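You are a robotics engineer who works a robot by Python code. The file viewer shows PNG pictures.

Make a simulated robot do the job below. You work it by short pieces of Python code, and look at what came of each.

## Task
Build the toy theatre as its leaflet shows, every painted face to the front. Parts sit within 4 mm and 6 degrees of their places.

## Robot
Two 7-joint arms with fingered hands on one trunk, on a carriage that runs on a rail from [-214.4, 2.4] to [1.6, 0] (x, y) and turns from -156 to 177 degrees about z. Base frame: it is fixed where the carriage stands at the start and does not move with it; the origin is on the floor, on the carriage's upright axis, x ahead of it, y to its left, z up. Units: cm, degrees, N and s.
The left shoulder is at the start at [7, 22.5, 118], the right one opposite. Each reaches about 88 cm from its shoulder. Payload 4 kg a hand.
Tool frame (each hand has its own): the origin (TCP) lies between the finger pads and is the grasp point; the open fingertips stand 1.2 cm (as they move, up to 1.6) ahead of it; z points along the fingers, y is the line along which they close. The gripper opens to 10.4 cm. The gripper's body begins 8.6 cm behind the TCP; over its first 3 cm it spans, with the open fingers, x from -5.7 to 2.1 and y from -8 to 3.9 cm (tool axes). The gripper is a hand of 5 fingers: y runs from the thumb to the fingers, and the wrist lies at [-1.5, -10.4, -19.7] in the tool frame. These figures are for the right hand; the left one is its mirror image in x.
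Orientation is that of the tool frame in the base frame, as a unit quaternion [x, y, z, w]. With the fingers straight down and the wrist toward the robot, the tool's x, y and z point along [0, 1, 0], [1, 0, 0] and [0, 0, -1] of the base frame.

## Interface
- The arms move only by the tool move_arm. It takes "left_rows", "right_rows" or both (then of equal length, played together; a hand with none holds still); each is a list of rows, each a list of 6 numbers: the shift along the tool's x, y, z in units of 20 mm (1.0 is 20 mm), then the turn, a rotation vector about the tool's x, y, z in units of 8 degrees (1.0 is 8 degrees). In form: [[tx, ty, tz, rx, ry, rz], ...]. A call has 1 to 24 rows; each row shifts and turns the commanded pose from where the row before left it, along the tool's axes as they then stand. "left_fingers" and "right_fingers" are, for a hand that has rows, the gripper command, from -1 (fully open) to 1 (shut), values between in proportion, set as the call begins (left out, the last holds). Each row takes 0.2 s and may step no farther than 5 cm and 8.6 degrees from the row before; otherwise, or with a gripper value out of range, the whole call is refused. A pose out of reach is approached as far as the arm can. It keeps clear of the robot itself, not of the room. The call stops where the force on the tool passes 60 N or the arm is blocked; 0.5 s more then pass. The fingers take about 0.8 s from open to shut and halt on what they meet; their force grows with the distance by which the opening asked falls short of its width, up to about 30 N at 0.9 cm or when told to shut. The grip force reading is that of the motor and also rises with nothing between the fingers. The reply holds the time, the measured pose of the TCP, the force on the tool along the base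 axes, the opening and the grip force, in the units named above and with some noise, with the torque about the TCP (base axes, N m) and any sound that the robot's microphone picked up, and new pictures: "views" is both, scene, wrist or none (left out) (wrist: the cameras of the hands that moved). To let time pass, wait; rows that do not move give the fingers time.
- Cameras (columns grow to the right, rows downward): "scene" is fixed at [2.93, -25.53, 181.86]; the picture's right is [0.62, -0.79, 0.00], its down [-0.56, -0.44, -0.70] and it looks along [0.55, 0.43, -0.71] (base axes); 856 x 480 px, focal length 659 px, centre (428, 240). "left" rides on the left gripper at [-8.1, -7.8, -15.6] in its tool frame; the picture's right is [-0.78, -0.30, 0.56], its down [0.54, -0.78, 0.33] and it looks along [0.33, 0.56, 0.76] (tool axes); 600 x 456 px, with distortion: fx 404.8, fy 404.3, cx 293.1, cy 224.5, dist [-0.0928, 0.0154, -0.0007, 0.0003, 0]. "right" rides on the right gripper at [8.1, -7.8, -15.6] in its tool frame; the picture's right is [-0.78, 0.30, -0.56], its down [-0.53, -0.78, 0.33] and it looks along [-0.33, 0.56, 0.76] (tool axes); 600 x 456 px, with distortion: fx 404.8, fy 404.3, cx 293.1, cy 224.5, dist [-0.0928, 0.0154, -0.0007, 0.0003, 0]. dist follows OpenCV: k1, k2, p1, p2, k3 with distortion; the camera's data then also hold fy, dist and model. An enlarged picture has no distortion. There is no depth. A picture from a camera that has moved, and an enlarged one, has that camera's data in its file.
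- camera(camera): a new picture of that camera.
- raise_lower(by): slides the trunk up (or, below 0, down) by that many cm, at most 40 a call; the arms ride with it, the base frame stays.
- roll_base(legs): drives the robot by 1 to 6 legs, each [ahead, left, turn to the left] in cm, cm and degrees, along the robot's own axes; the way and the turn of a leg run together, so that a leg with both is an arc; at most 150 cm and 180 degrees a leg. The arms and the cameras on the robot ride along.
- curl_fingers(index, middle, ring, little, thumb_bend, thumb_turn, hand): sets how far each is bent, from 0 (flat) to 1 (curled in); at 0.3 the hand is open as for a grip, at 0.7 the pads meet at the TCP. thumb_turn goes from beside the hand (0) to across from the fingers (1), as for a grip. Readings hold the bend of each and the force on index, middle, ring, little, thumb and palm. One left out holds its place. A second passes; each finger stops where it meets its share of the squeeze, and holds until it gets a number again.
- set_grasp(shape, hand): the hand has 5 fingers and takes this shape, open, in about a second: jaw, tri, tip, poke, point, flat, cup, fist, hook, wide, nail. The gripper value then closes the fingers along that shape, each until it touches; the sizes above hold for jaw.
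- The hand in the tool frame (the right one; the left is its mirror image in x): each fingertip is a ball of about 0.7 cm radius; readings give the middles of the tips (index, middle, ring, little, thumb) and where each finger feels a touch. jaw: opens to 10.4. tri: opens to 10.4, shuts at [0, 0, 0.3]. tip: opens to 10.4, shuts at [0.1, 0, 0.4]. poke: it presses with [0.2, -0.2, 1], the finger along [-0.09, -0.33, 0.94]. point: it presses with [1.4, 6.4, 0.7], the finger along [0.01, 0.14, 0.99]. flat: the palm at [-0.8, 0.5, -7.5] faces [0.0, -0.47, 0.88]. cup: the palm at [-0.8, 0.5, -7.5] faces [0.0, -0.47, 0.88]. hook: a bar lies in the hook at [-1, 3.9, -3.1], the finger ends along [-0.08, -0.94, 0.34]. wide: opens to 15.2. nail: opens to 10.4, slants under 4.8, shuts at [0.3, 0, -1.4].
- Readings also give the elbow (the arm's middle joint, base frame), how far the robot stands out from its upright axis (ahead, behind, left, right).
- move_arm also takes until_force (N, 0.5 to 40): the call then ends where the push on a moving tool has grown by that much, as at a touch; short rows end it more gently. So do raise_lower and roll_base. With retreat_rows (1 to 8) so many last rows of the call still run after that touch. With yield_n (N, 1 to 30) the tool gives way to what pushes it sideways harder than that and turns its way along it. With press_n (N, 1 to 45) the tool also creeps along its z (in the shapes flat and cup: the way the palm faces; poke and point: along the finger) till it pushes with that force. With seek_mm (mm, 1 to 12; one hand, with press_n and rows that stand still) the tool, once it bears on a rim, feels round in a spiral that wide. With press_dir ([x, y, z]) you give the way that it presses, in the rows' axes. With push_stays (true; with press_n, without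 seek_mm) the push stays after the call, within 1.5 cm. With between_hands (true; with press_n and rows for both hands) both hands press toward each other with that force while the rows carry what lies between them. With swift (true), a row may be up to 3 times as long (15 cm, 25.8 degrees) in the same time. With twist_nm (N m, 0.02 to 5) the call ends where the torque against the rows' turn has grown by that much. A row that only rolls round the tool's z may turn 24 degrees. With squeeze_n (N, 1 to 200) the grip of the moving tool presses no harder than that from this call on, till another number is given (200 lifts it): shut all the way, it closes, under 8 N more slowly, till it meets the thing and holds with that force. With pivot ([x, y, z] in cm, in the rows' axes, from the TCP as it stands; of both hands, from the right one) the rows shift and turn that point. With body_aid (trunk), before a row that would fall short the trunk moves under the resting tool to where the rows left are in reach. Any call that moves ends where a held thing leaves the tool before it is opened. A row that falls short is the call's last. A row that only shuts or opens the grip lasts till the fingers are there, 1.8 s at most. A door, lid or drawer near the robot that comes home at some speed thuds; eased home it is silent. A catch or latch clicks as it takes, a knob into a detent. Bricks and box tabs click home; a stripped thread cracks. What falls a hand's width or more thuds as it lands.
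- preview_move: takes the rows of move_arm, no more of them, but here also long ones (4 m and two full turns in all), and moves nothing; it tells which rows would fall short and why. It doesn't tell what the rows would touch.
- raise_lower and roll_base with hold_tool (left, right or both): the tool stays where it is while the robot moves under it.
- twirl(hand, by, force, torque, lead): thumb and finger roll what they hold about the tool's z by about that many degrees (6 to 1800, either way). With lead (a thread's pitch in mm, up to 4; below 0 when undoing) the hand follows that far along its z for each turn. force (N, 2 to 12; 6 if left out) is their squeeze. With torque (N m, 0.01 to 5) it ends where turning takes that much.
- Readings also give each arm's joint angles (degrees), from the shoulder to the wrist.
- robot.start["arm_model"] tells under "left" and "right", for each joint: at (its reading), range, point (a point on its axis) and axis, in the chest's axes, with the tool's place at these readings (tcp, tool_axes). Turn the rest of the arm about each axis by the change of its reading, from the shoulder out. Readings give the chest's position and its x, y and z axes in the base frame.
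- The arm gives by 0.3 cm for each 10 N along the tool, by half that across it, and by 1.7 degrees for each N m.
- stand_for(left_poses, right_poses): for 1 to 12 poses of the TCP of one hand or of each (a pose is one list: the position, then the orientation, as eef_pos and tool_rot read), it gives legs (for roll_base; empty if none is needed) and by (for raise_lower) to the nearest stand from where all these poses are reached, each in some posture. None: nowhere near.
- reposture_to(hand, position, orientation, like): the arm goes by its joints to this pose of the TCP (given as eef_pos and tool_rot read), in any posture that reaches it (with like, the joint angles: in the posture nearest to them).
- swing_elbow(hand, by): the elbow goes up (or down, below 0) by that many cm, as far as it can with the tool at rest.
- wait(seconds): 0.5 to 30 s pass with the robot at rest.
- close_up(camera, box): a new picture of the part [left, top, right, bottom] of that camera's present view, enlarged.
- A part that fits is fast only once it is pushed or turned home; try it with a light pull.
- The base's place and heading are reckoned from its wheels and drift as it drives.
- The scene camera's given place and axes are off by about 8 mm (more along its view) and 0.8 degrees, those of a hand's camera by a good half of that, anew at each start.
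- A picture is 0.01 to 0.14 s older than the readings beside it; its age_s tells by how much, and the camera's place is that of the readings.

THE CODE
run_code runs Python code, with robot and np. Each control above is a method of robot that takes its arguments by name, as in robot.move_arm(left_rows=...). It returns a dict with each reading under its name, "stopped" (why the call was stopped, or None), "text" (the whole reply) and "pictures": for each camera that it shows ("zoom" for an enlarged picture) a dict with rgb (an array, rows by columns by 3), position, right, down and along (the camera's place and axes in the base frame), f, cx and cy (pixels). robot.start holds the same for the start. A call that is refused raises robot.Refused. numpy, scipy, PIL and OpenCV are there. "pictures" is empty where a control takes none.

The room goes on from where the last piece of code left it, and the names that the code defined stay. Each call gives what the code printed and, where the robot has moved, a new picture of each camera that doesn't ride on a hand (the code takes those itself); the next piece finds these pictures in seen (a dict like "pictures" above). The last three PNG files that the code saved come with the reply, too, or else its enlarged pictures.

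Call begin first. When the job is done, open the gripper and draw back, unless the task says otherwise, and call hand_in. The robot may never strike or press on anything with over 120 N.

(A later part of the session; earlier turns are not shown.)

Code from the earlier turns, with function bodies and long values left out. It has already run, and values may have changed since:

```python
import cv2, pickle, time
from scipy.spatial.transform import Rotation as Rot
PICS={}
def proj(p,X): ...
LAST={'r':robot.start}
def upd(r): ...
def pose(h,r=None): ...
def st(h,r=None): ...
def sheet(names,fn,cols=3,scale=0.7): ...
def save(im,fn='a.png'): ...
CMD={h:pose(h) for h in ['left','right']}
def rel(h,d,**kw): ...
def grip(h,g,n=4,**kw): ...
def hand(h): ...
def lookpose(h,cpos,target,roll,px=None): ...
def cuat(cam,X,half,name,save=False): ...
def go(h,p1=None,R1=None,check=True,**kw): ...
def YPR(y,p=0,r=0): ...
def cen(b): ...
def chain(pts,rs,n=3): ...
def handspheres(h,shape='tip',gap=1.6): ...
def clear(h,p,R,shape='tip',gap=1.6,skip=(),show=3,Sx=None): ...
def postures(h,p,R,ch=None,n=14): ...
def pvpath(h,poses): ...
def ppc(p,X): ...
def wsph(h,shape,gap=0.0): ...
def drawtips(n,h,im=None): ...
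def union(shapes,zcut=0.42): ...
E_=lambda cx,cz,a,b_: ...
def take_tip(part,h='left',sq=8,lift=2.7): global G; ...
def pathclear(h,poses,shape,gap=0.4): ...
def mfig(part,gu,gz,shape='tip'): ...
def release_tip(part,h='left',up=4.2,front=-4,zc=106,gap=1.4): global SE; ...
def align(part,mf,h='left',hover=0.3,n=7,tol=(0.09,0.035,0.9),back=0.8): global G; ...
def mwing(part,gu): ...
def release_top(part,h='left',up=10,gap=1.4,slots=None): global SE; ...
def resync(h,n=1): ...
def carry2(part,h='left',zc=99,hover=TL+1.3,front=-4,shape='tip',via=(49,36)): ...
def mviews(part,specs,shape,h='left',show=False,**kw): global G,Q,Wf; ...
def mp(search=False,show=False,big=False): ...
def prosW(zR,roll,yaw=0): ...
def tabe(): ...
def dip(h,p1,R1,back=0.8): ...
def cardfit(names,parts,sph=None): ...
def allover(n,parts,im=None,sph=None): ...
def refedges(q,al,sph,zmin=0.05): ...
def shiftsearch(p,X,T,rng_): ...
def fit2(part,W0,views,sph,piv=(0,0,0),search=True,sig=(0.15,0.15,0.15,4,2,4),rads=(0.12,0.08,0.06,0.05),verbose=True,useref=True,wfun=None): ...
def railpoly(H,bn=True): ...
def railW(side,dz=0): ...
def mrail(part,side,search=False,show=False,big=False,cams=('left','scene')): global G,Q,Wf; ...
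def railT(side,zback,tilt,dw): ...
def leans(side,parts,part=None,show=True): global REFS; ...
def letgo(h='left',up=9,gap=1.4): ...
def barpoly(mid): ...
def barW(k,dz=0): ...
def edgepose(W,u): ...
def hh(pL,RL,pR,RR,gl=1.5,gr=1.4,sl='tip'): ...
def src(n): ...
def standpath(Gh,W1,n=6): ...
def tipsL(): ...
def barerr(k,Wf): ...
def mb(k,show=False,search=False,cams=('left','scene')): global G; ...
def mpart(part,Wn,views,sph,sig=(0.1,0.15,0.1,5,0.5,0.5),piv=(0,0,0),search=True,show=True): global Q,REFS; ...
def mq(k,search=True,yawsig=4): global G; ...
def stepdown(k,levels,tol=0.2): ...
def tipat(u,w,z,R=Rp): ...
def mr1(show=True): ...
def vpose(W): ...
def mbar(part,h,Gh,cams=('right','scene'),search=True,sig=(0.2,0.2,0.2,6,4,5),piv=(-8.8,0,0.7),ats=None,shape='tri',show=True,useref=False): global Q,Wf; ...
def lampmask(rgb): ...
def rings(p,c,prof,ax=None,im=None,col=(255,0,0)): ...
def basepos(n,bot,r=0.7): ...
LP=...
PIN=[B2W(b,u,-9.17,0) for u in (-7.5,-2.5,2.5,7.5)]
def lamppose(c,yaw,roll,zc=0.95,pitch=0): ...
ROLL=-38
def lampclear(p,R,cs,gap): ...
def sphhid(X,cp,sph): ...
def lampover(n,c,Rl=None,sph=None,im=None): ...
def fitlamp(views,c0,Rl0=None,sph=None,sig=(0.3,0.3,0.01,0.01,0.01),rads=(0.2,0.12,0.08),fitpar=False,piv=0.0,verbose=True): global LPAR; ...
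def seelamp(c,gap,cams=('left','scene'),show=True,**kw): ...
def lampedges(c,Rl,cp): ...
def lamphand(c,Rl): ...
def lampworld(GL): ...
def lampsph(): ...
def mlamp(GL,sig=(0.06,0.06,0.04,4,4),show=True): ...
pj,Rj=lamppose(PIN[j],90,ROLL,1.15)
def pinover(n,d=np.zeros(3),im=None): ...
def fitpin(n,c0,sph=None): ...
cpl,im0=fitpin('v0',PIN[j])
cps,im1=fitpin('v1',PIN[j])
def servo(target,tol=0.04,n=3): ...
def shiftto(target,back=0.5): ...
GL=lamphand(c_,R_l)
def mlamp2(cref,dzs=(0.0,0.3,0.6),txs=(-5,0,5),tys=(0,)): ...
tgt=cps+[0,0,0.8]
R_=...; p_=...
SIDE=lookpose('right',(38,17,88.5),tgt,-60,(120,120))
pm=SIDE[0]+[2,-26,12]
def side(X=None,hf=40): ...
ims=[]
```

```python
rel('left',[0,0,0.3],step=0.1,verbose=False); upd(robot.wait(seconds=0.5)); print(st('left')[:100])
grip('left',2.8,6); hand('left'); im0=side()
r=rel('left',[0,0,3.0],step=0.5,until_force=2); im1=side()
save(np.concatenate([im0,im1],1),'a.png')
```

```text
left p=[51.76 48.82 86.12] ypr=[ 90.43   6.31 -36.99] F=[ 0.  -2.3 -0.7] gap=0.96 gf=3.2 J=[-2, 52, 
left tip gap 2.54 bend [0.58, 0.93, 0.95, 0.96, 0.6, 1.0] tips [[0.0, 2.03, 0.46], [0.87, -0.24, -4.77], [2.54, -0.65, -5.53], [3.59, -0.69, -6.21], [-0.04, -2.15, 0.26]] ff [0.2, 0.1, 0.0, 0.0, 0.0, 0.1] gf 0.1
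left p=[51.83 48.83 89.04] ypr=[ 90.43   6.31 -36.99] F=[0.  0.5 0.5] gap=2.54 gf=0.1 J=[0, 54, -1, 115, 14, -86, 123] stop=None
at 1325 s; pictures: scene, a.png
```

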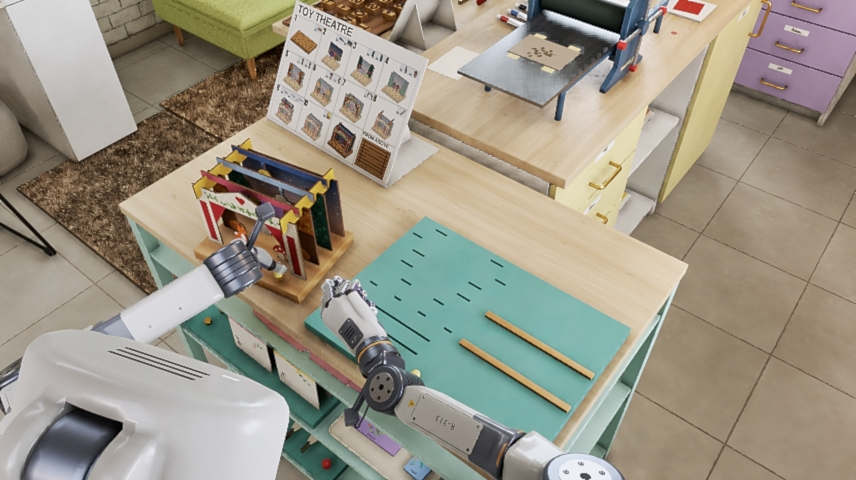

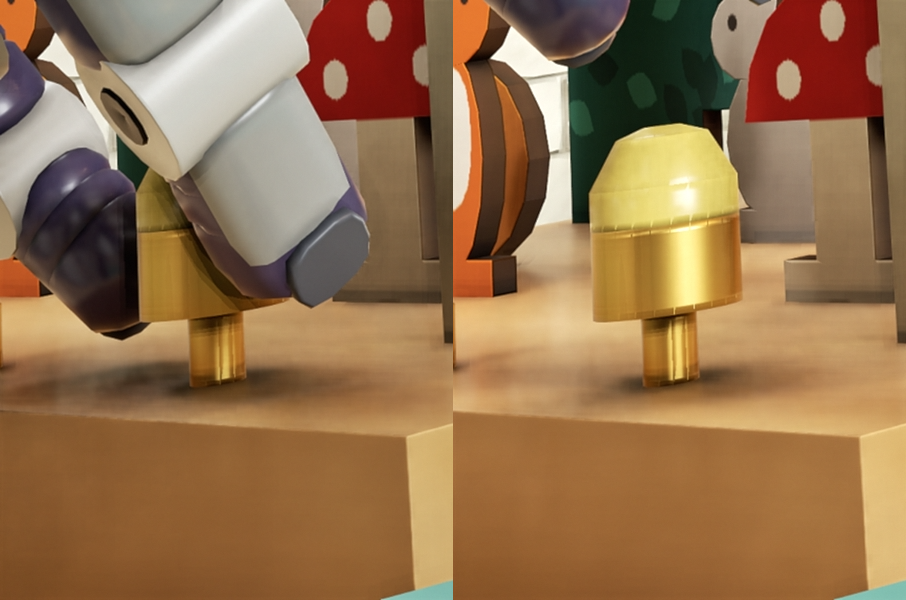

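```python
rel('left',[-3.5,-0.5,2],step=1,verbose=False)
upd(robot.set_grasp(shape='poke',hand='left')); hand('left')
def pokespheres():
    t=np.array(LAST['r']['left_fingertips']); Sx=[]
    d=np.array([0.09,-0.33,0.94])
    Sx+=chain([t[0],t[0]-d*1.8,(-0.7,2.6,-3.9),(-1.2,3.25,-8.2)],[.72,.78,.85,.85])
    Sx+=chain([t[1],(0.9,0.5,-3.2),(0.9,3.0,-3.3),(0.9,3.5,-8.2)],[.75,.75,.82,.85])
    Sx+=chain([t[2],(2.6,0.1,-3.9),(2.7,2.3,-3.7),(2.9,3.0,-8.3)],[.75,.75,.82,.85])
    Sx+=chain([t[3],(4,0,-4.7),(4.4,1.7,-4.8),(4.8,2.2,-8.7)],[.7,.7,.75,.85])
    Sx+=chain([t[4],(t[4][0],-4.3,-5.2),(-0.3,-2.7,-9.6)],[.85,1.2,1.5])
    for x_ in [-0.7,1.7,4.1]: Sx+=chain([(x_,2.2,-8.9),(x_,-1,-10.6),(0.5+x_*0.6,-4.5,-11.8)],[1.4,1.6,2.2])
    Sx+=chain([(1.5,-6.2,-14),(1.5,-10.4,-19.7)],[3.6,5.2],2)
    Sx+=chain([(-1,-8.5,-16.5),(-8.3,-8.6,-16.6)],[1.5,3.0])
    return np.array(Sx)
SP=pokespheres(); TIP0=np.array(LAST['r']['left_fingertips'][0])
def pokepose(c,yaw,pitch,roll,z):
    R=YPR(yaw,pitch,roll); return c+[0,0,z+0.7]-R.apply(TIP0),R
res=[]
for yaw in range(0,101,10):
  for pitch in range(-40,1,5):
    for roll in range(-30,11,5):
        R=YPR(yaw,pitch,roll); tilt=np.degrees(np.arccos(-R.apply([0.09,-0.33,0.94])[2]/1.0))
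        if tilt>22: continue
        cs=[min(clear('left',*pokepose(c,yaw,pitch,roll,z),Sx=SP,show=1)[0][0][0] for z in (1.8,3.4)) for c in PIN]
        res.append((round(min(cs),2),round(tilt),yaw,pitch,roll,np.round(cs,1).tolist()))
for T_ in (8,12,16,22): print(T_,sorted([r_ for r_ in res if r_[1]<=T_],reverse=True)[:2])
cuat('right',CMD['left'][0]+[-2,-1,3],110,'vright'); save(np.ascontiguousarray(np.rot90(PICS['vright']['rgb'])))
```

```text
left poke gap 0.0 bend [0.69, 0.9, 0.93, 0.93, 1.0, 0.92] tips [[-0.24, 0.36, 0.29], [0.89, -0.38, -4.24], [2.48, -0.7, -5.18], [3.81, -0.92, -5.75], [-1.13, -0.01, -3.97]] ff [0.1, 0.0, 0.0, 0.0, 0.0, 0.1] gf 0.0
code203:23: RuntimeWarning: invalid value encountered in arccos
  R=YPR(yaw,pitch,roll); tilt=np.degrees(np.arccos(-R.apply([0.09,-0.33,0.94])[2]/1.0))
Traceback (most recent call last):
  File "code203", line 26, in <module>
    res.append((round(min(cs),2),round(tilt),yaw,pitch,roll,np.round(cs,1).tolist()))
                                 ~~~~~^^^^^^
ValueError: cannot convert float NaN to integer
at 1328 s; pictures: scene
```

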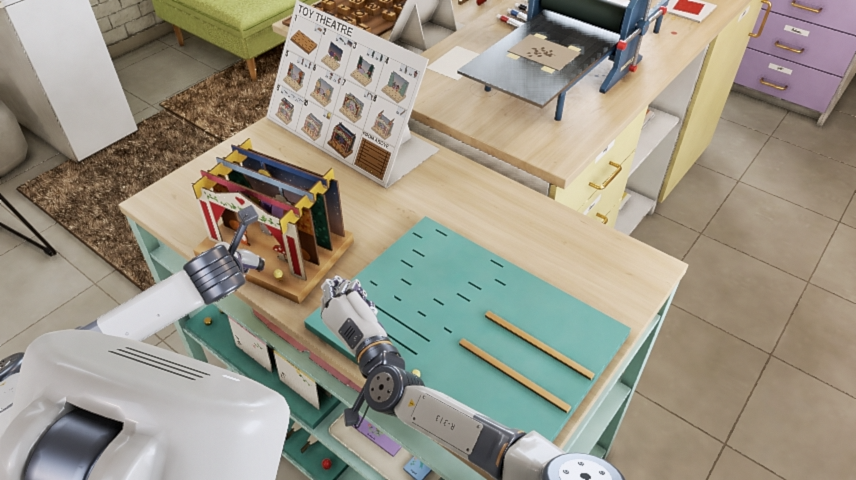

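```python
def pokespheres():
    t=np.array(LAST['r']['left_fingertips']); Sx=[]
    Sx+=chain([t[0],(-0.4,1.7,-0.9),(-0.75,2.7,-3.4),(-1.2,3.25,-8.2)],[.72,.78,.85,.85])
    Sx+=chain([t[1],(0.9,0.7,-2.8),(0.9,3.2,-3.3),(0.9,3.5,-8.2)],[.75,.75,.82,.85])
    Sx+=chain([t[2],(2.6,0.2,-3.7),(2.7,2.4,-3.7),(2.9,3.0,-8.3)],[.75,.75,.82,.85])
    Sx+=chain([t[3],(4,0,-4.5),(4.4,1.7,-4.8),(4.8,2.2,-8.7)],[.7,.7,.75,.85])
    Sx+=chain([t[4],(-1.1,-2.2,-3.4),(-0.8,-4.3,-5.6),(-0.3,-2.7,-9.6)],[.85,1.0,1.2,1.5])
    for x_ in [-0.7,1.7,4.1]: Sx+=chain([(x_,2.2,-8.9),(x_,-1,-10.6),(0.5+x_*0.6,-4.5,-11.8)],[1.4,1.6,2.2])
    Sx+=chain([(1.5,-6.2,-14),(1.5,-10.4,-19.7)],[3.6,5.2],2)
    Sx+=chain([(-1,-8.5,-16.5),(-8.3,-8.6,-16.6)],[1.5,3.0])
    return np.array(Sx)
SP=pokespheres(); res=[]
for yaw in range(0,101,10):
  for pitch in range(-40,1,5):
    for roll in range(-30,11,5):
        R=YPR(yaw,pitch,roll); tilt=np.degrees(np.arccos(np.clip(-R.apply([0.09,-0.33,0.94])[2],-1,1)))
        if tilt>22: continue
        cs=[min(clear('left',*pokepose(c,yaw,pitch,roll,z),Sx=SP,show=1)[0][0][0] for z in (1.8,3.4)) for c in PIN]
        res.append((round(min(cs),2),int(round(tilt)),yaw,pitch,roll,np.round(cs,1).tolist()))
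for T_ in (5,8,12,16,22): print(T_,sorted([r_ for r_ in res if r_[1]<=T_],reverse=True)[:2])
cuat('right',CMD['left'][0]+[-2,-1,3],110,'vright'); q=PICS['vright']; im=q['rgb'].copy(); p,R=pose('left')
for s_ in SP:
    X=p+R.apply(s_[:3]); uv=proj(q,X)[0]; cv2.circle(im,tuple(uv.round().astype(int).tolist()),int(s_[3]*ppc(q,X)),(0,255,0),1)
save(np.ascontiguousarray(np.rot90(im)))
```

```text
5 [(1.04, 4, 70, -20, -10, [1.0, 1.4, 1.7, 1.2]), (0.89, 4, 60, -20, -10, [0.9, 1.7, 1.7, 1.0])]
8 [(1.18, 7, 70, -25, -10, [1.2, 2.0, 2.0, 1.3]), (1.09, 7, 60, -25, -10, [1.1, 2.1, 2.1, 1.2])]
12 [(1.28, 11, 70, -30, -10, [1.3, 2.4, 2.4, 1.4]), (1.26, 10, 70, -25, -15, [1.3, 2.6, 2.6, 1.6])]
16 [(1.46, 15, 80, -25, -20, [1.5, 2.4, 3.1, 1.7]), (1.4, 14, 80, -20, -20, [1.4, 1.5, 2.9, 1.7])]
22 [(1.61, 21, 80, -30, -25, [1.6, 3.8, 3.8, 1.7]), (1.61, 20, 80, -35, -20, [1.6, 3.5, 3.5, 1.7])]
at 1328 s; pictures: a.png
```

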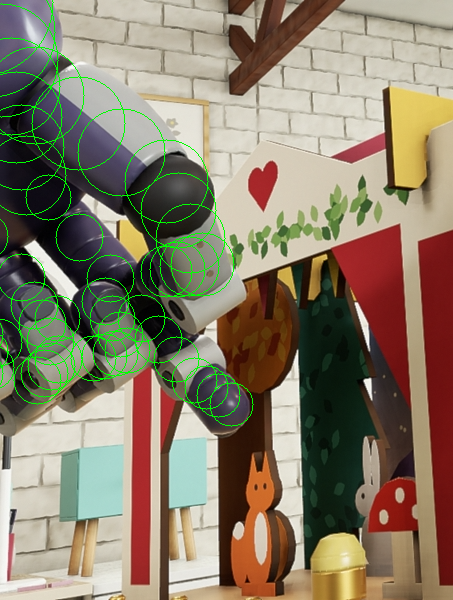

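```python
PK=(70,-22,-10)
def hhs(pL,RL,SLx):
    A=RL.apply(SLx[:,:3])+pL; Bq=wsph('right','tri',4.4); return round(float((np.linalg.norm(A[:,None]-Bq[None,:,:3],axis=2)-SLx[:,3:]-Bq[None,:,3]).min()),1)
cl=cpl+[-0.08,0.02,0]
pk,Rk_=pokepose(cl,*PK,3.4); print('hh',hhs(pk,Rk_,SP),hhs(pk+[0,0,-1.6],Rk_,SP))
w1=(pk+[-2.5,-0.5,1.5],Rk_)
def pathclear2(poses,Sx):
    p0,Ra=CMD['left']; worst=(9,); wh=99
    for p,R in poses:
        for t in np.linspace(0,1,8):
            pp=p0+(p-p0)*t; RR=Ra*Rot.from_rotvec((Ra.inv()*R).as_rotvec()*t); worst=min(worst,clear('left',pp,RR,Sx=Sx,show=1)[0][0]); wh=min(wh,hhs(pp,RR,Sx))
        p0,Ra=p,R
    return worst,wh
print(pvpath('left',[w1,(pk,Rk_),(pk+[0,0,-2],Rk_)]),pathclear2([w1,(pk,Rk_)],SP))
```

```text
hh 0.9 -0.3
every row is in reach ((1.17, 'pros', [-0.8, 2.7, -3.4]), 0.9)
at 1328 s; pictures: scene
```

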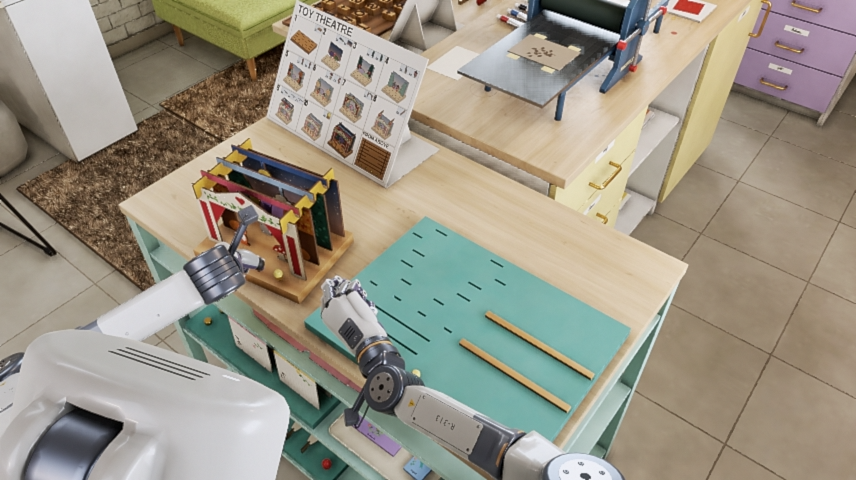

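```python
print(pvpath('right',[(SIDE[0]+[-3.5,-9.5,0.5],SIDE[1])]))
go('right',SIDE[0]+[-3.5,-9.5,0.5],SIDE[1],step=1.5); SIDE2=CMD['right']
print('hh',hhs(pk,Rk_,SP),hhs(pk+[0,0,-1.8],Rk_,SP),pathclear2([w1,(pk,Rk_)],SP))
assert hhs(pk+[0,0,-1.8],Rk_,SP)>2
go('left',*w1,step=1,astep=4,verbose=False); resync('left'); go('left',pk,Rk_,step=0.5,until_force=2); resync('left')
def pressview(c,hf=40):
    im0=side(c+[0,0,1.8],hf); cuat('left',c+[0,0,2.2],70,'vleft'); im1=drawtips('vleft','left')
    return [im0,im1]
sheet(pressview(cl),'a.png',2,1)
```

```text
every row is in reach
right p=[49.24 19.31 94.1 ] ypr=[110.44 -30.6  -64.93] F=[-0.1  1.3  0.3] gap=4.43 gf=0.0 J=[71, 16, -108, 104, -52, -34, 71] stop=None
hh 7.7 7.3 ((1.17, 'pros', [-0.8, 2.7, -3.4]), 7.7)
resync left [0.18 0.2  0.01] 0.37
left p=[51.63 48.21 88.75] ypr=[ 69.9  -22.08  -9.94] F=[-0.2  0.3  0.1] gap=0.0 gf=0.0 J=[16, 57, -27, 114, -2, -97, 98] stop=None
at 1335 s; pictures: scene, a.png
```

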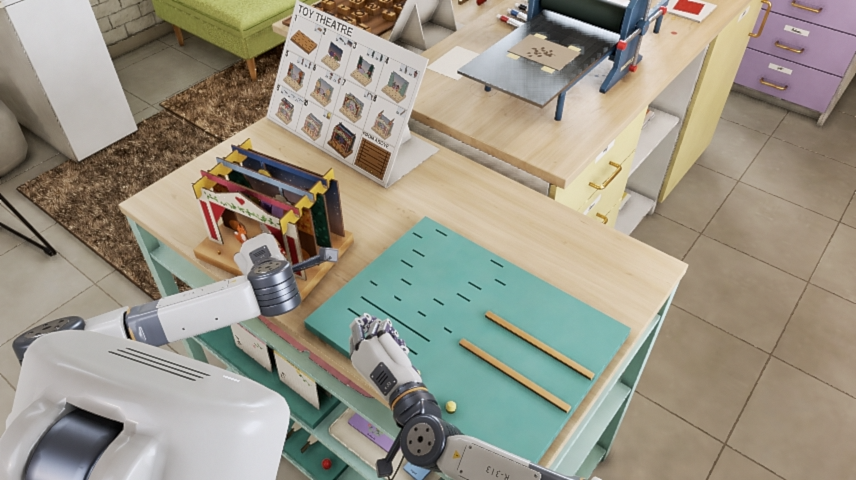

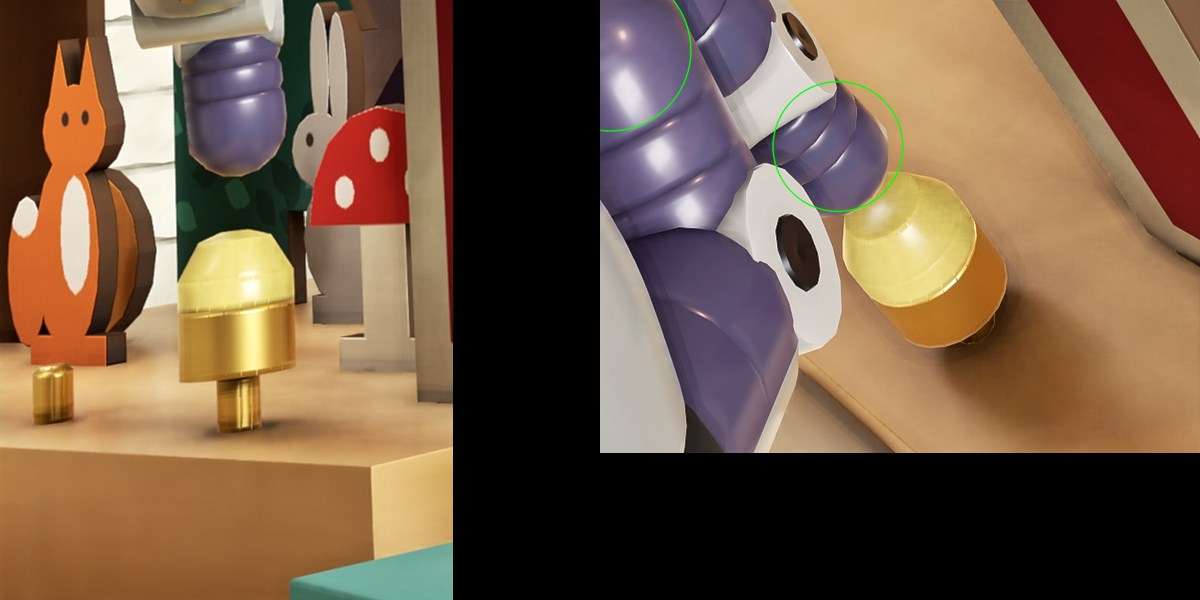

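```python
p,R=pose('left'); sphP=np.c_[R.apply(SP[:,:3])+p,SP[:,3]]
c_,R_l=fitlamp(['vleft'],cl+[0,0,0.75],sph=sphP,sig=(0.15,0.15,0.05,2,2)); print(c_-cl,'tip',p+R.apply(LAST['r']['left_fingertips'][0])-c_)
r=rel('left',[0,0,-1.0],step=0.12,until_force=1.5); upd(robot.wait(seconds=0.5)); p,R=pose('left'); t=LAST['r']['left_touch'][0]; print('touch',None if t is None else p+R.apply(t)-cl,LAST['r']['left_contact_force']); im0=side(cl+[0,0,1.8])
r=rel('left',[0,0,-1.0],step=0.1,until_force=6); upd(robot.wait(seconds=0.5)); p,R=pose('left'); t=LAST['r']['left_touch'][0]; print('touch',None if t is None else p+R.apply(t)-cl,LAST['r']['left_contact_force']); hand('left')
sheet([im0]+pressview(cl),'a.png',3,1)
```

```text
lamp fit [-0.05  0.07 -0.02 -0.37  1.06] ['l 67:0.10'] 
[-0.05  0.07  0.73] tip [ 0.04 -0.5   3.36]
left p=[51.63 48.23 87.84] ypr=[ 70.39 -22.03 -10.03] F=[-0.5  0.   0.7] gap=0.0 gf=0.2 J=[15, 56, -27, 113, -3, -97, 99] stop=stopped in row 9 (left hand): the force on the tool changed by as much as was asked; the commanded pose now lies on the row's line, as far along as the tool got
touch [-0.11 -0.15  2.53] [-0.5, -0.1, 1.1]
left p=[51.63 48.09 87.65] ypr=[ 70.39 -22.03 -10.03] F=[-0.1 -1.3  1.5] gap=0.0 gf=0.0 J=[15, 56, -27, 112, -4, -96, 99] stop=stopped in row 7 (left hand): the force on the tool changed by as much as was asked; the commanded pose now lies on the row's line, as far along as the tool got
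touch [-0.   -0.15  2.29] [0.0, 0.0, 0.7]
left poke gap 0.0 bend [0.71, 0.93, 0.95, 0.96, 1.0, 1.0] tips [[-0.24, 0.15, 0.3], [0.91, -0.37, -4.71], [2.5, -0.67, -5.57], [3.76, -0.88, -6.21], [-0.6, -0.34, -4.12]] ff [0.7, 0.1, 0.1, 0.0, 0.1, 0.1] gf 0.0
at 1342 s; pictures: scene, a.png
```

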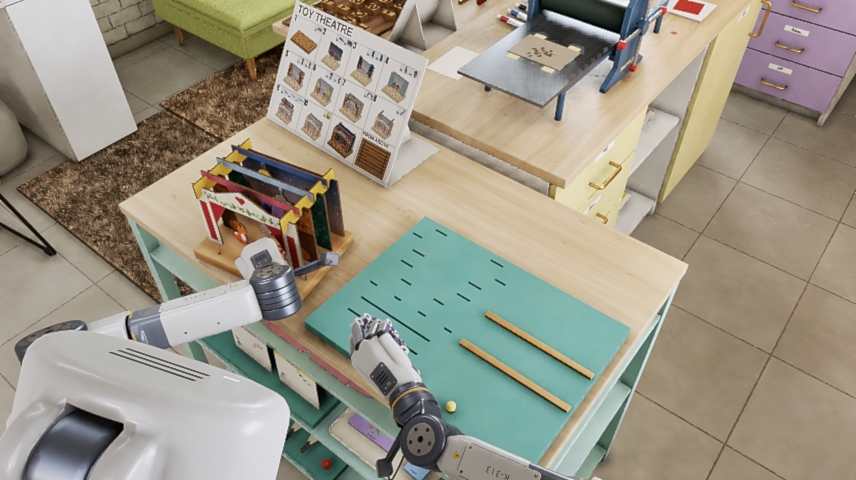

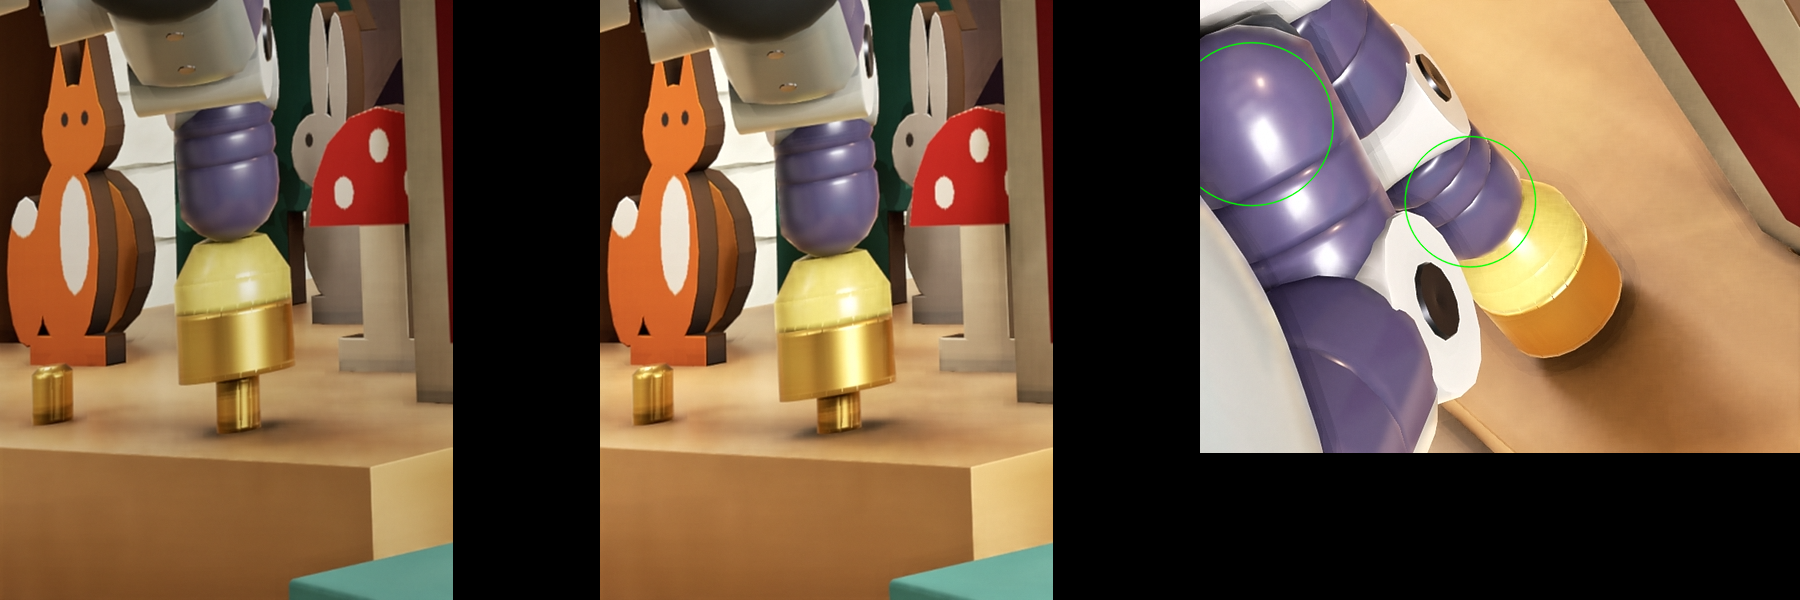

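```python
rel('left',[0.12,0.22,0.35],step=0.2,verbose=False)
r=rel('left',[0,0,-1.4],step=0.1,until_force=11); upd(robot.wait(seconds=0.5)); p,R=pose('left'); t=LAST['r']['left_touch'][0]; print('touch',None if t is None else p+R.apply(t)-cl,LAST['r']['left_contact_force']); hand('left'); print([l for l in r['text'].split('\n') if 'sound' in l or 'click' in l])
sheet(pressview(cl),'a.png',2,1)
```

```text
left p=[51.75 48.61 87.53] ypr=[ 70.55 -22.51 -10.11] F=[1.  1.4 4.2] gap=0.0 gf=0.0 J=[15, 56, -27, 112, -4, -96, 99] stop=stopped in row 14 (left hand): the force on the tool changed by as much as was asked; the commanded pose now lies on the row's line, as far along as the tool got
touch [-0.07 -0.13  2.24] [0.3, 0.0, 1.9]
left poke gap 0.0 bend [0.71, 0.93, 0.95, 0.96, 1.0, 1.0] tips [[-0.3, -0.19, 0.24], [0.91, -0.37, -4.71], [2.5, -0.67, -5.57], [3.76, -0.88, -6.21], [-0.56, -0.3, -4.03]] ff [2.9, 0.1, 0.0, 0.0, 0.0, 0.1] gf 0.0
[]
at 1346 s; pictures: scene, a.png
```

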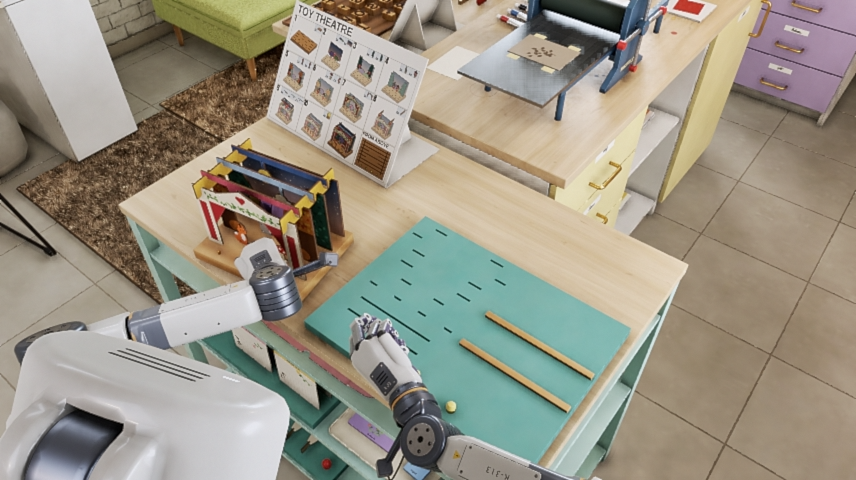

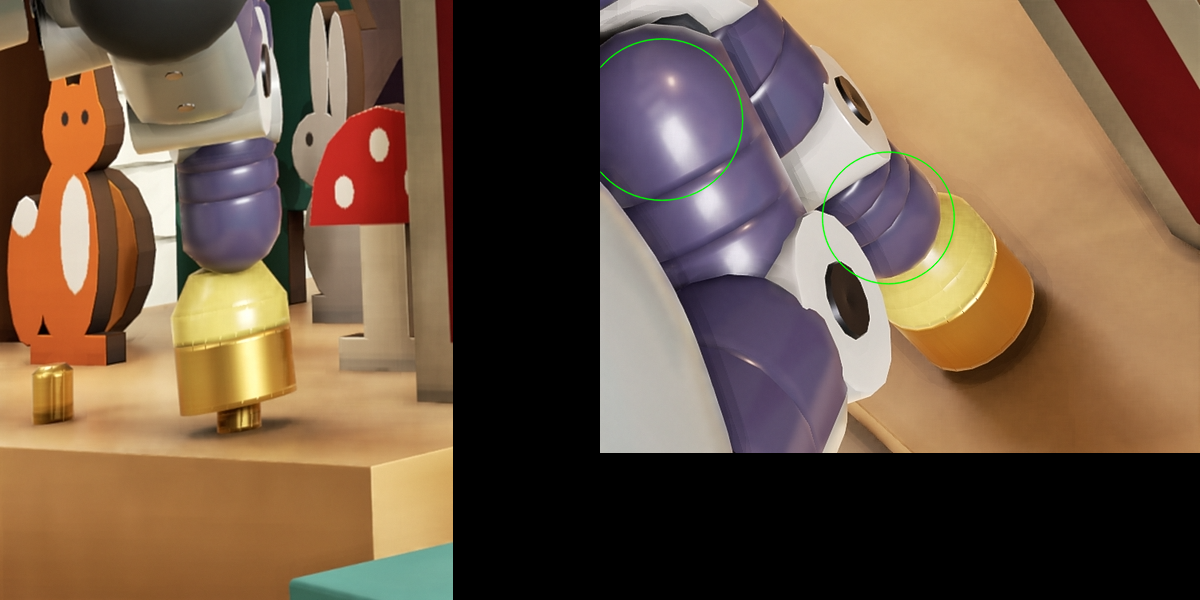

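```python
rel('left',[0,0,0.5],step=0.2,verbose=False); rel('left',[0.22,0.0,0],step=0.2,verbose=False); im0=side(cl+[0,0,1.8])
r=rel('left',[0,0,-1.6],step=0.1,until_force=15); upd(robot.wait(seconds=0.5)); p,R=pose('left'); t=LAST['r']['left_touch'][0]; print('touch',None if t is None else p+R.apply(t)-cl,LAST['r']['left_contact_force']); hand('left'); print(r['text'][r['text'].find('chest axes'):][:700])
sheet([im0]+pressview(cl),'a.png',3,1)
```

```text
OFF by 0.67 0.7 3, -0.0013, 1.0]]
heard: snap
left p=[51.88 48.36 87.05] ypr=[ 70.91 -22.82 -10.73] F=[ 1.3 -0.3 13.3] gap=0.0 gf=0.0 J=[14, 55, -27, 111, -6, -95, 100] stop=None
touch [-0.01  0.41  1.82] [0.6, -0.3, 12.5]
left poke gap 0.0 bend [0.71, 0.93, 0.95, 0.96, 1.0, 1.0] tips [[-0.2, 0.19, 0.27], [0.91, -0.37, -4.71], [2.5, -0.67, -5.57], [3.76, -0.88, -6.21], [-0.69, -0.35, -4.05]] ff [13.1, 0.1, 0.1, 0.1, 0.0, 0.0] gf 0.1
chest axes: [[1.0, 0.0, 0.0013], [0.0, 1.0, 0.0013], [-0.0013, -0.0013, 1.0]]
heard: snap
at 1352 s; pictures: scene, a.png
```

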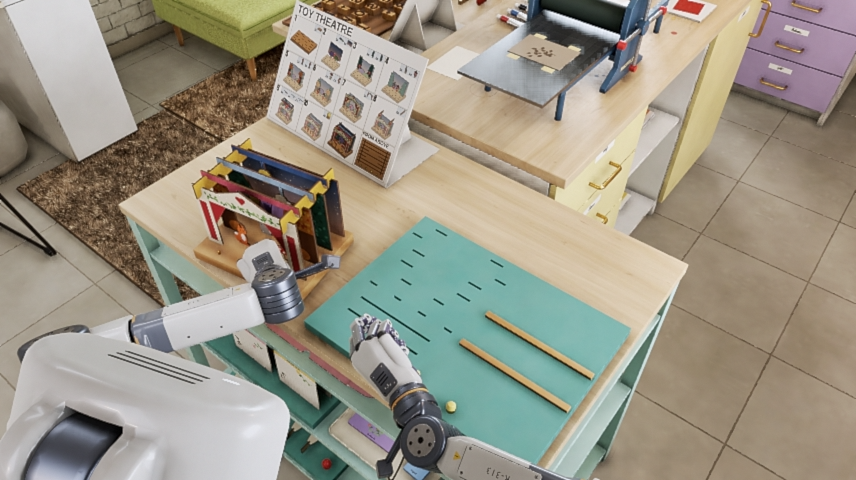

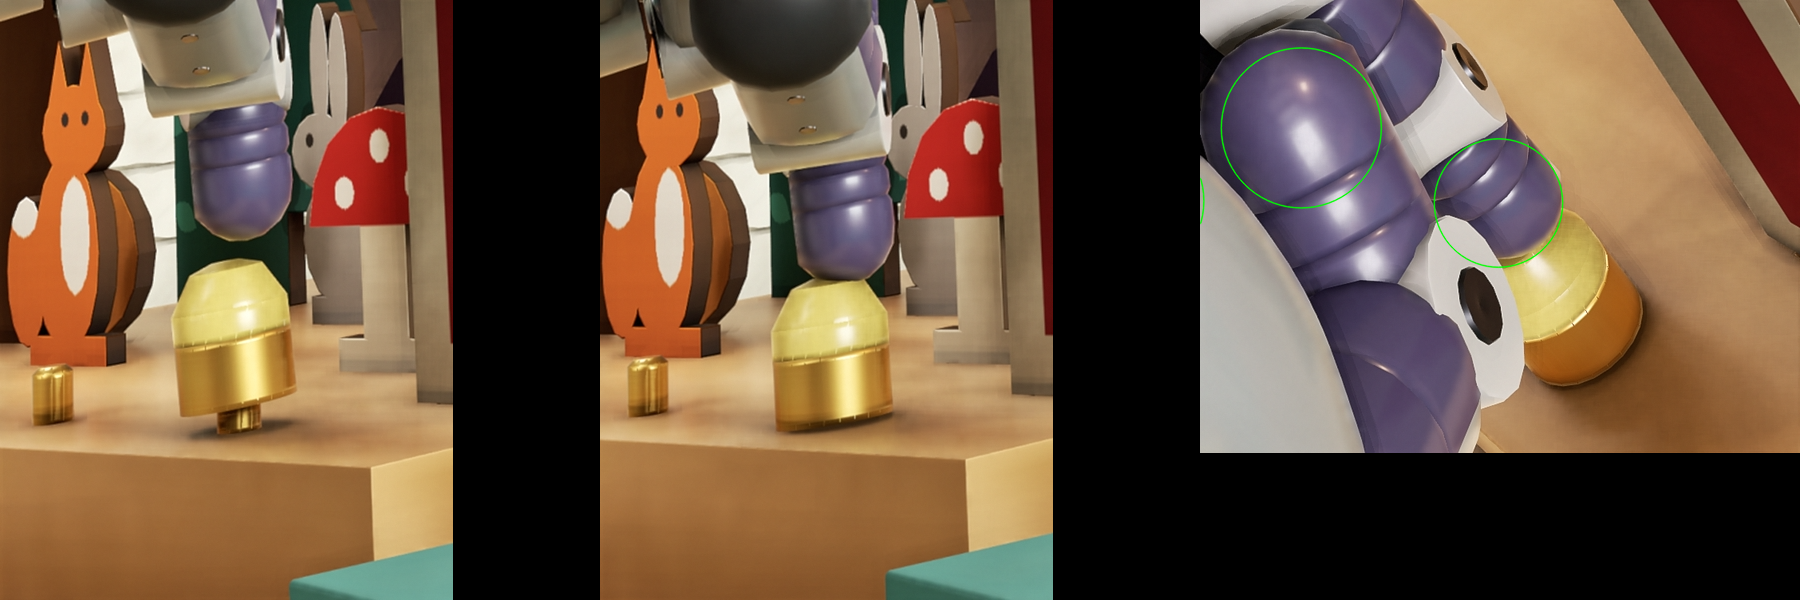

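```python
rel('left',[0,0,2.5],step=0.5,verbose=False); rel('left',[-3.5,-0.5,1.5],step=1,verbose=False); resync('left')
def lampcheck(j,cams=('left','scene','right')):
    ims=[]
    for cam in cams:
        cuat(cam,PIN[j]+[0,0,1],{'left':60,'scene':18,'right':35}[cam],'v'+cam)
        c_,R_l=fitlamp(['v'+cam],PIN[j],sig=(0.3,0.3,0.3 if cam=='right' else 0.02,4,4),rads=(0.35,0.2,0.1,0.06))
        ims.append(lampover('v'+cam,c_,R_l))
    sheet(ims,'a.png',3,0.8)
lampcheck(3)
save(side(cl+[0,0,1.2],45),'b.png')
```

```text
OFF by 0.89 0.9 001, 1.0]]
left p=[51.88 48.35 88.66] ypr=[ 70.41 -22.18 -10.14] F=[-0.9 -0.5 -0.4] gap=0.0 gf=0.1 J=[15, 56, -26, 113, -3, -97, 98] stop=None
lamp fit [ 0.15  0.03 -0.    0.66 -1.28] ['l 88:0.07'] 
lamp fit [0.04 0.03 0.   0.82 0.3 ] ['s 35:0.09'] 
lamp fit [-0.07  0.01  0.01  1.03 -1.72] ['r 80:0.10']
at 1356 s; pictures: scene, b.png
```

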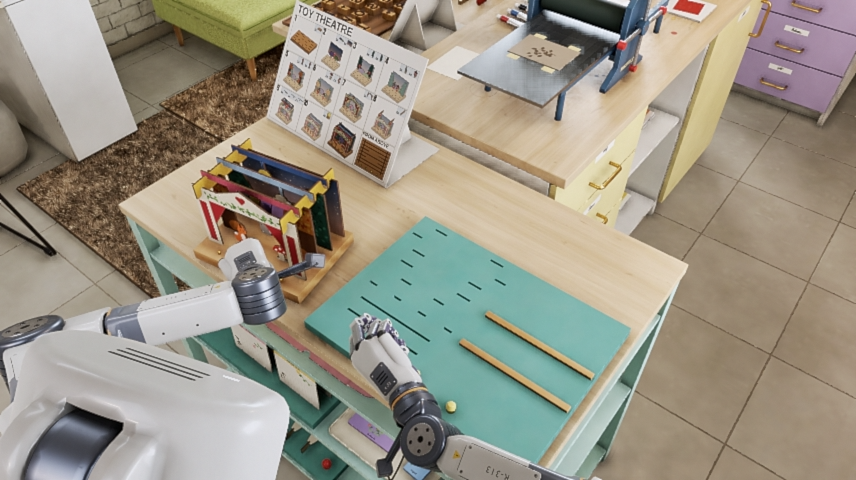

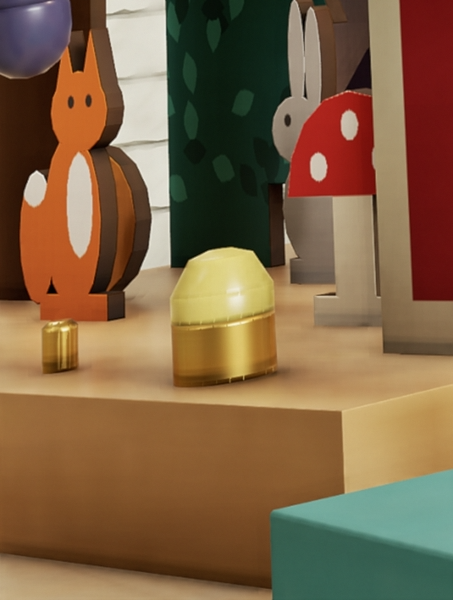

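```python
RAWAY=(np.array([52,-22,108.]),SIDE2[1])
def right_away():
    w=[(SIDE2[0]+[1,-8,8],SIDE2[1]),RAWAY]; 
    for w_ in w: go('right',*w_,step=2.5,verbose=False)
    resync('right')
def right_side():
    for w_ in [(SIDE2[0]+[1,-8,8],SIDE2[1]),SIDE2]: go('right',*w_,step=2.5,verbose=False)
    resync('right')
right_away(); print(st('right'))
YWS={1:45,2:40,3:35}
def hoverlamp(i):
    global p_,R_
    p_,R_=lamppose(LP[i],YWS[i],ROLL,1.15)
    w1=(np.array([48,38,94.]),YPR(60,0,ROLL)); w2=(p_+[-0.5,0,7],R_); w3=(p_+[0,0,2.0],R_)
    Sx=handspheres('left','tip',2.8); print(pvpath('left',[w1,w2,w3,(p_,R_)]),pathclear2([w1,w2,w3,(p_,R_)],Sx))
    go('left',*w1,step=1.5,astep=5,verbose=False)
    if LAST['r']['left_shape']!='tip': upd(robot.set_grasp(shape='tip',hand='left'))
    grip('left',2.9,6,squeeze_n=4)
    go('left',*w2,step=2,astep=5,verbose=False); resync('left'); go('left',*w3,step=1,verbose=False); resync('left')
    r=go('left',p_+[0,0,0.5],R_,step=0.3,until_force=2); assert not r['stopped']
    ns,sph=seelamp(LP[i],2.7); cL,_=fitlamp(['vleft'],LP[i],sph=sph,rads=(0.3,0.15,0.08))
    sheet([drawtips(n,'left',lampover(n,c_,sph=sph)) for n,c_ in zip(ns,(cL,LP[i]))],'a.png',2,1); hand('left'); return cL
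cL=hoverlamp(1)
```

```text
resync right [0.08 0.06 0.44] 0.41
right p=[ 52.08 -21.94 108.44] ypr=[110.57 -30.68 -65.14] F=[ 0.2 -0.1  0. ] gap=4.43 gf=0.1 J=[14, 69, -13, 114, -29, 37, 53] stop=None
every row is in reach ((3.74, 'rail2', [-0.7, 3.9, -3.4]), 32.2)
left p=[51.94 19.86 85.9 ] ypr=[ 44.92  -0.08 -37.62] F=[ 0.2  0.4 -0.5] gap=2.59 gf=0.1 J=[12, 42, -33, 127, 3, -76, 106] stop=None
lamp fit [ 0.06  0.01  0.   -0.   -0.  ] ['l 73:0.10'] 
left tip gap 2.59 bend [0.58, 0.93, 0.95, 0.96, 0.6, 1.0] tips [[-0.15, 2.11, 0.4], [0.86, -0.35, -4.74], [2.5, -0.67, -5.57], [3.66, -0.76, -6.2], [0.03, -2.16, 0.28]] ff [0.0, 0.1, 0.0, 0.0, 0.0, 0.0] gf 0.1
at 1374 s; pictures: scene, a.png
```

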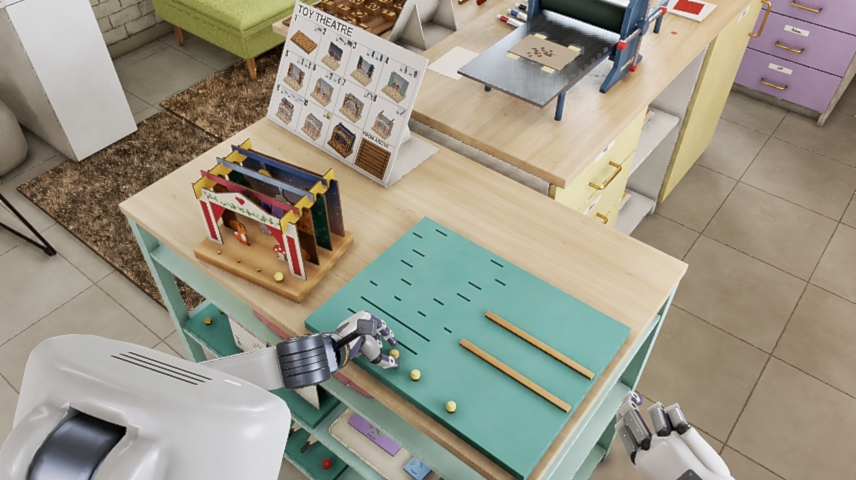

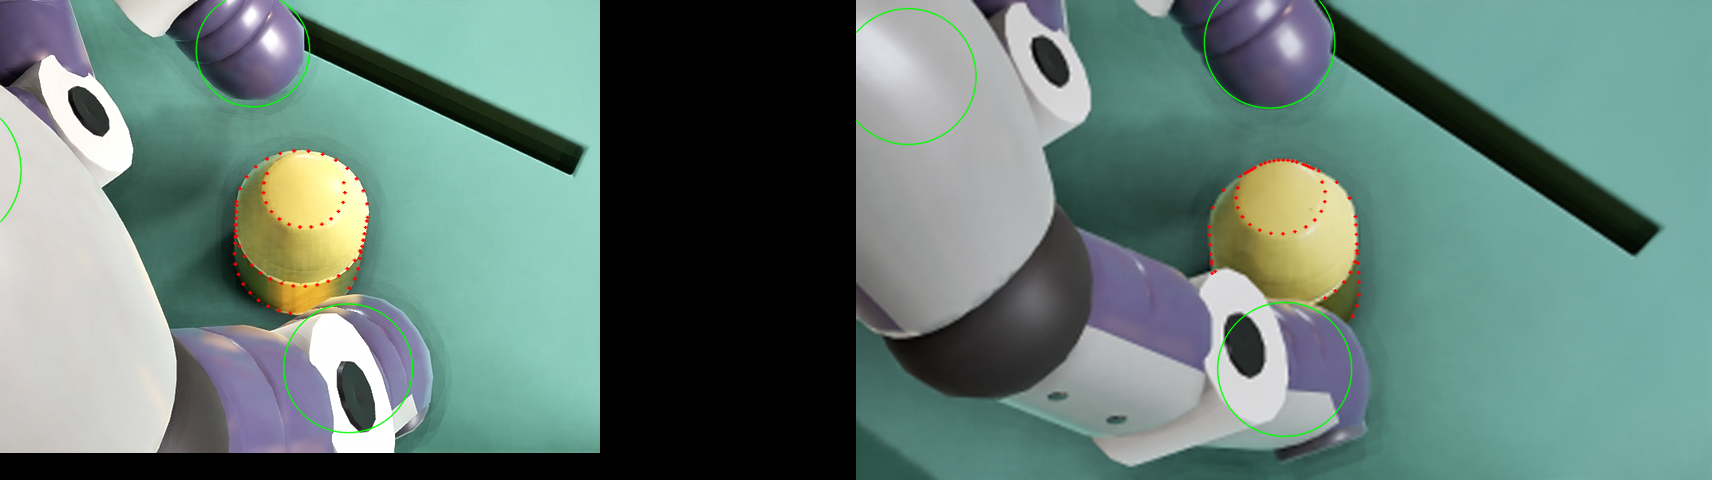

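```python
def takelamp(i,cL):
    global GL
    p_,R_=lamppose(cL,YWS[i],ROLL,1.1); p_=p_+R_.apply([0,0.1,0])
    r=go('left',p_,R_,step=0.15,until_force=1.8); print(LAST['r']['left_finger forces'])
    if r['stopped']: rel('left',[0,0,0.04],verbose=False)
    grip('left',0,8,squeeze_n=4); hand('left'); GL=lamphand(cL,Rot.identity())
    r=rel('left',[0,0,2.5],step=0.4,until_force=4,verbose=False); hand('left'); print(LAST['r']['left_touch'])
    GL=mlamp(GL,sig=(0.1,0.1,0.04,4,4))
takelamp(1,cL)
```

```text
left p=[52.14 19.9  85.42] ypr=[ 44.92  -0.08 -37.62] F=[0.3 0.1 0.3] gap=2.62 gf=0.1 J=[11, 42, -33, 126, 2, -75, 106] stop=stopped in row 4 (left hand): the force on the tool changed by as much as was asked; the commanded pose now lies on the row's line, as far along as the tool got
[0.0, 0.0, 0.0, 0.0, 0.5, 0.1]
left tip gap 0.93 bend [0.66, 0.97, 0.98, 0.99, 0.64, 1.0] tips [[-0.06, 1.0, 0.53], [0.94, -0.4, -5.31], [2.37, -0.59, -6.05], [3.59, -0.73, -6.61], [0.0, -1.69, 0.23]] ff [3.0, 0.0, 0.0, 0.1, 3.3, 0.0] gf 2.7
left tip gap 0.93 bend [0.66, 0.97, 0.98, 0.99, 0.64, 1.0] tips [[-0.06, 1.0, 0.53], [0.94, -0.4, -5.31], [2.37, -0.59, -6.05], [3.59, -0.73, -6.61], [0.0, -1.69, 0.23]] ff [3.1, 0.0, 0.0, 0.1, 3.0, 0.0] gf 2.7
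[[0.04, 0.58, 0.4], None, None, None, [-0.01, -1.08, 0.33]]
lamp fit [ 0.03 -0.08  0.02  0.99 -1.95] ['l 51:0.08'] 
   lamp bottom [52.15 19.61 86.57] tilt(x,y) [-1.9 -1. ]
at 1380 s; pictures: scene, b.png
```

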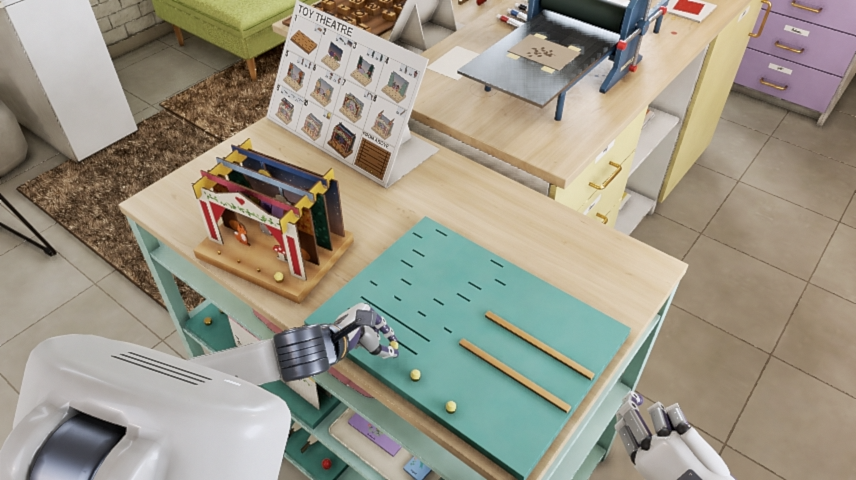

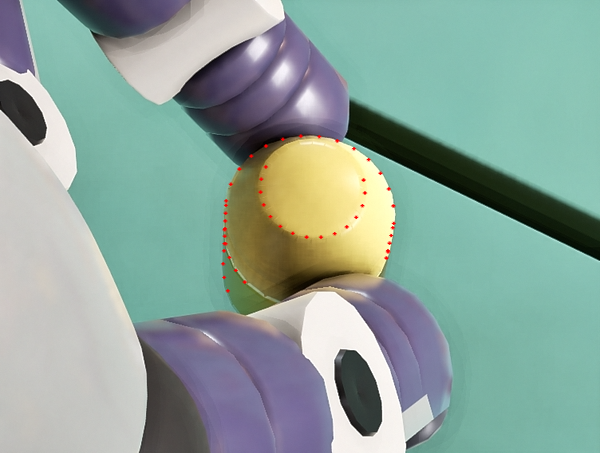

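```python
def upright(GL,yaw=90):
    "tool rotation that stands the held lamp upright"
    R=YPR(yaw,0,ROLL); ax=(R*GL[1]).apply([0,0,1]); v=np.cross(ax,[0,0,1]); return Rot.from_rotvec(v/max(np.linalg.norm(v),1e-9)*np.arcsin(min(1,np.linalg.norm(v))))*R
def carrylamp(j):
    global GL,cpl,cps,Rj
    Rj=upright(GL); pj=PIN[j]-Rj.apply(GL[0])
    w0=(CMD['left'][0]+[0,0,4],CMD['left'][1]); w1=(np.array([49.5,40,92.]),Rj); w2=(pj+[-2.4,0,5],Rj); w3=(pj+[-2.4,0,1.6],Rj)
    Sx=handspheres('left','tip',1.6); print(pvpath('left',[w0,w1,w2,w3,(pj,Rj)]),pathclear2([w0,w1,w2,w3,(pj,Rj)],Sx),lampclear(pj+[0,0,0.6],Rj,PIN[j+1:],2.8))
    for w in [w0,w1,w2]: go('left',*w,step=1.3,astep=4,verbose=False)
    resync('left'); right_side(); r=go('left',*w3,step=0.6,until_force=2.5); resync('left')
    GL=mlamp(GL,show=False)
    cuat('left',PIN[j]+[-1,0,0.6],70,'v0'); cpl,im0=fitpin('v0',PIN[j]); cps=PIN[j]; print('pin by left',cpl-PIN[j])
    c,Rl=lampworld(GL); sheet([lampover('v0',c,Rl,lampsph(),im0),side(PIN[j]+[-1,0,1.5],45)],'a.png',2,1)
j=2; carrylamp(j)
```

```text
every row is in reach ((3.5, 'rail2', [-8.3, -8.6, -16.6]), 32.1) [1.45]
resync left [ 0.07  0.17 -0.2 ] 0.41
resync right [-0.19  0.09 -0.02] 0.33
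left p=[48.34 53.68 87.4 ] ypr=[ 90.04   2.06 -36.83] F=[-0.4  0.3 -0.4] gap=0.99 gf=3.0 J=[-13, 54, 10, 115, 12, -78, 120] stop=None
lamp fit [-0.02  0.01  0.   -1.25 -1.63] ['l 14:0.19'] 
   lamp bottom [48.63 53.45 86.02] tilt(x,y) [-1.5  1.2]
pin by left [ 0.1  -0.05  0.  ]
at 1396 s; pictures: scene, a.png
```

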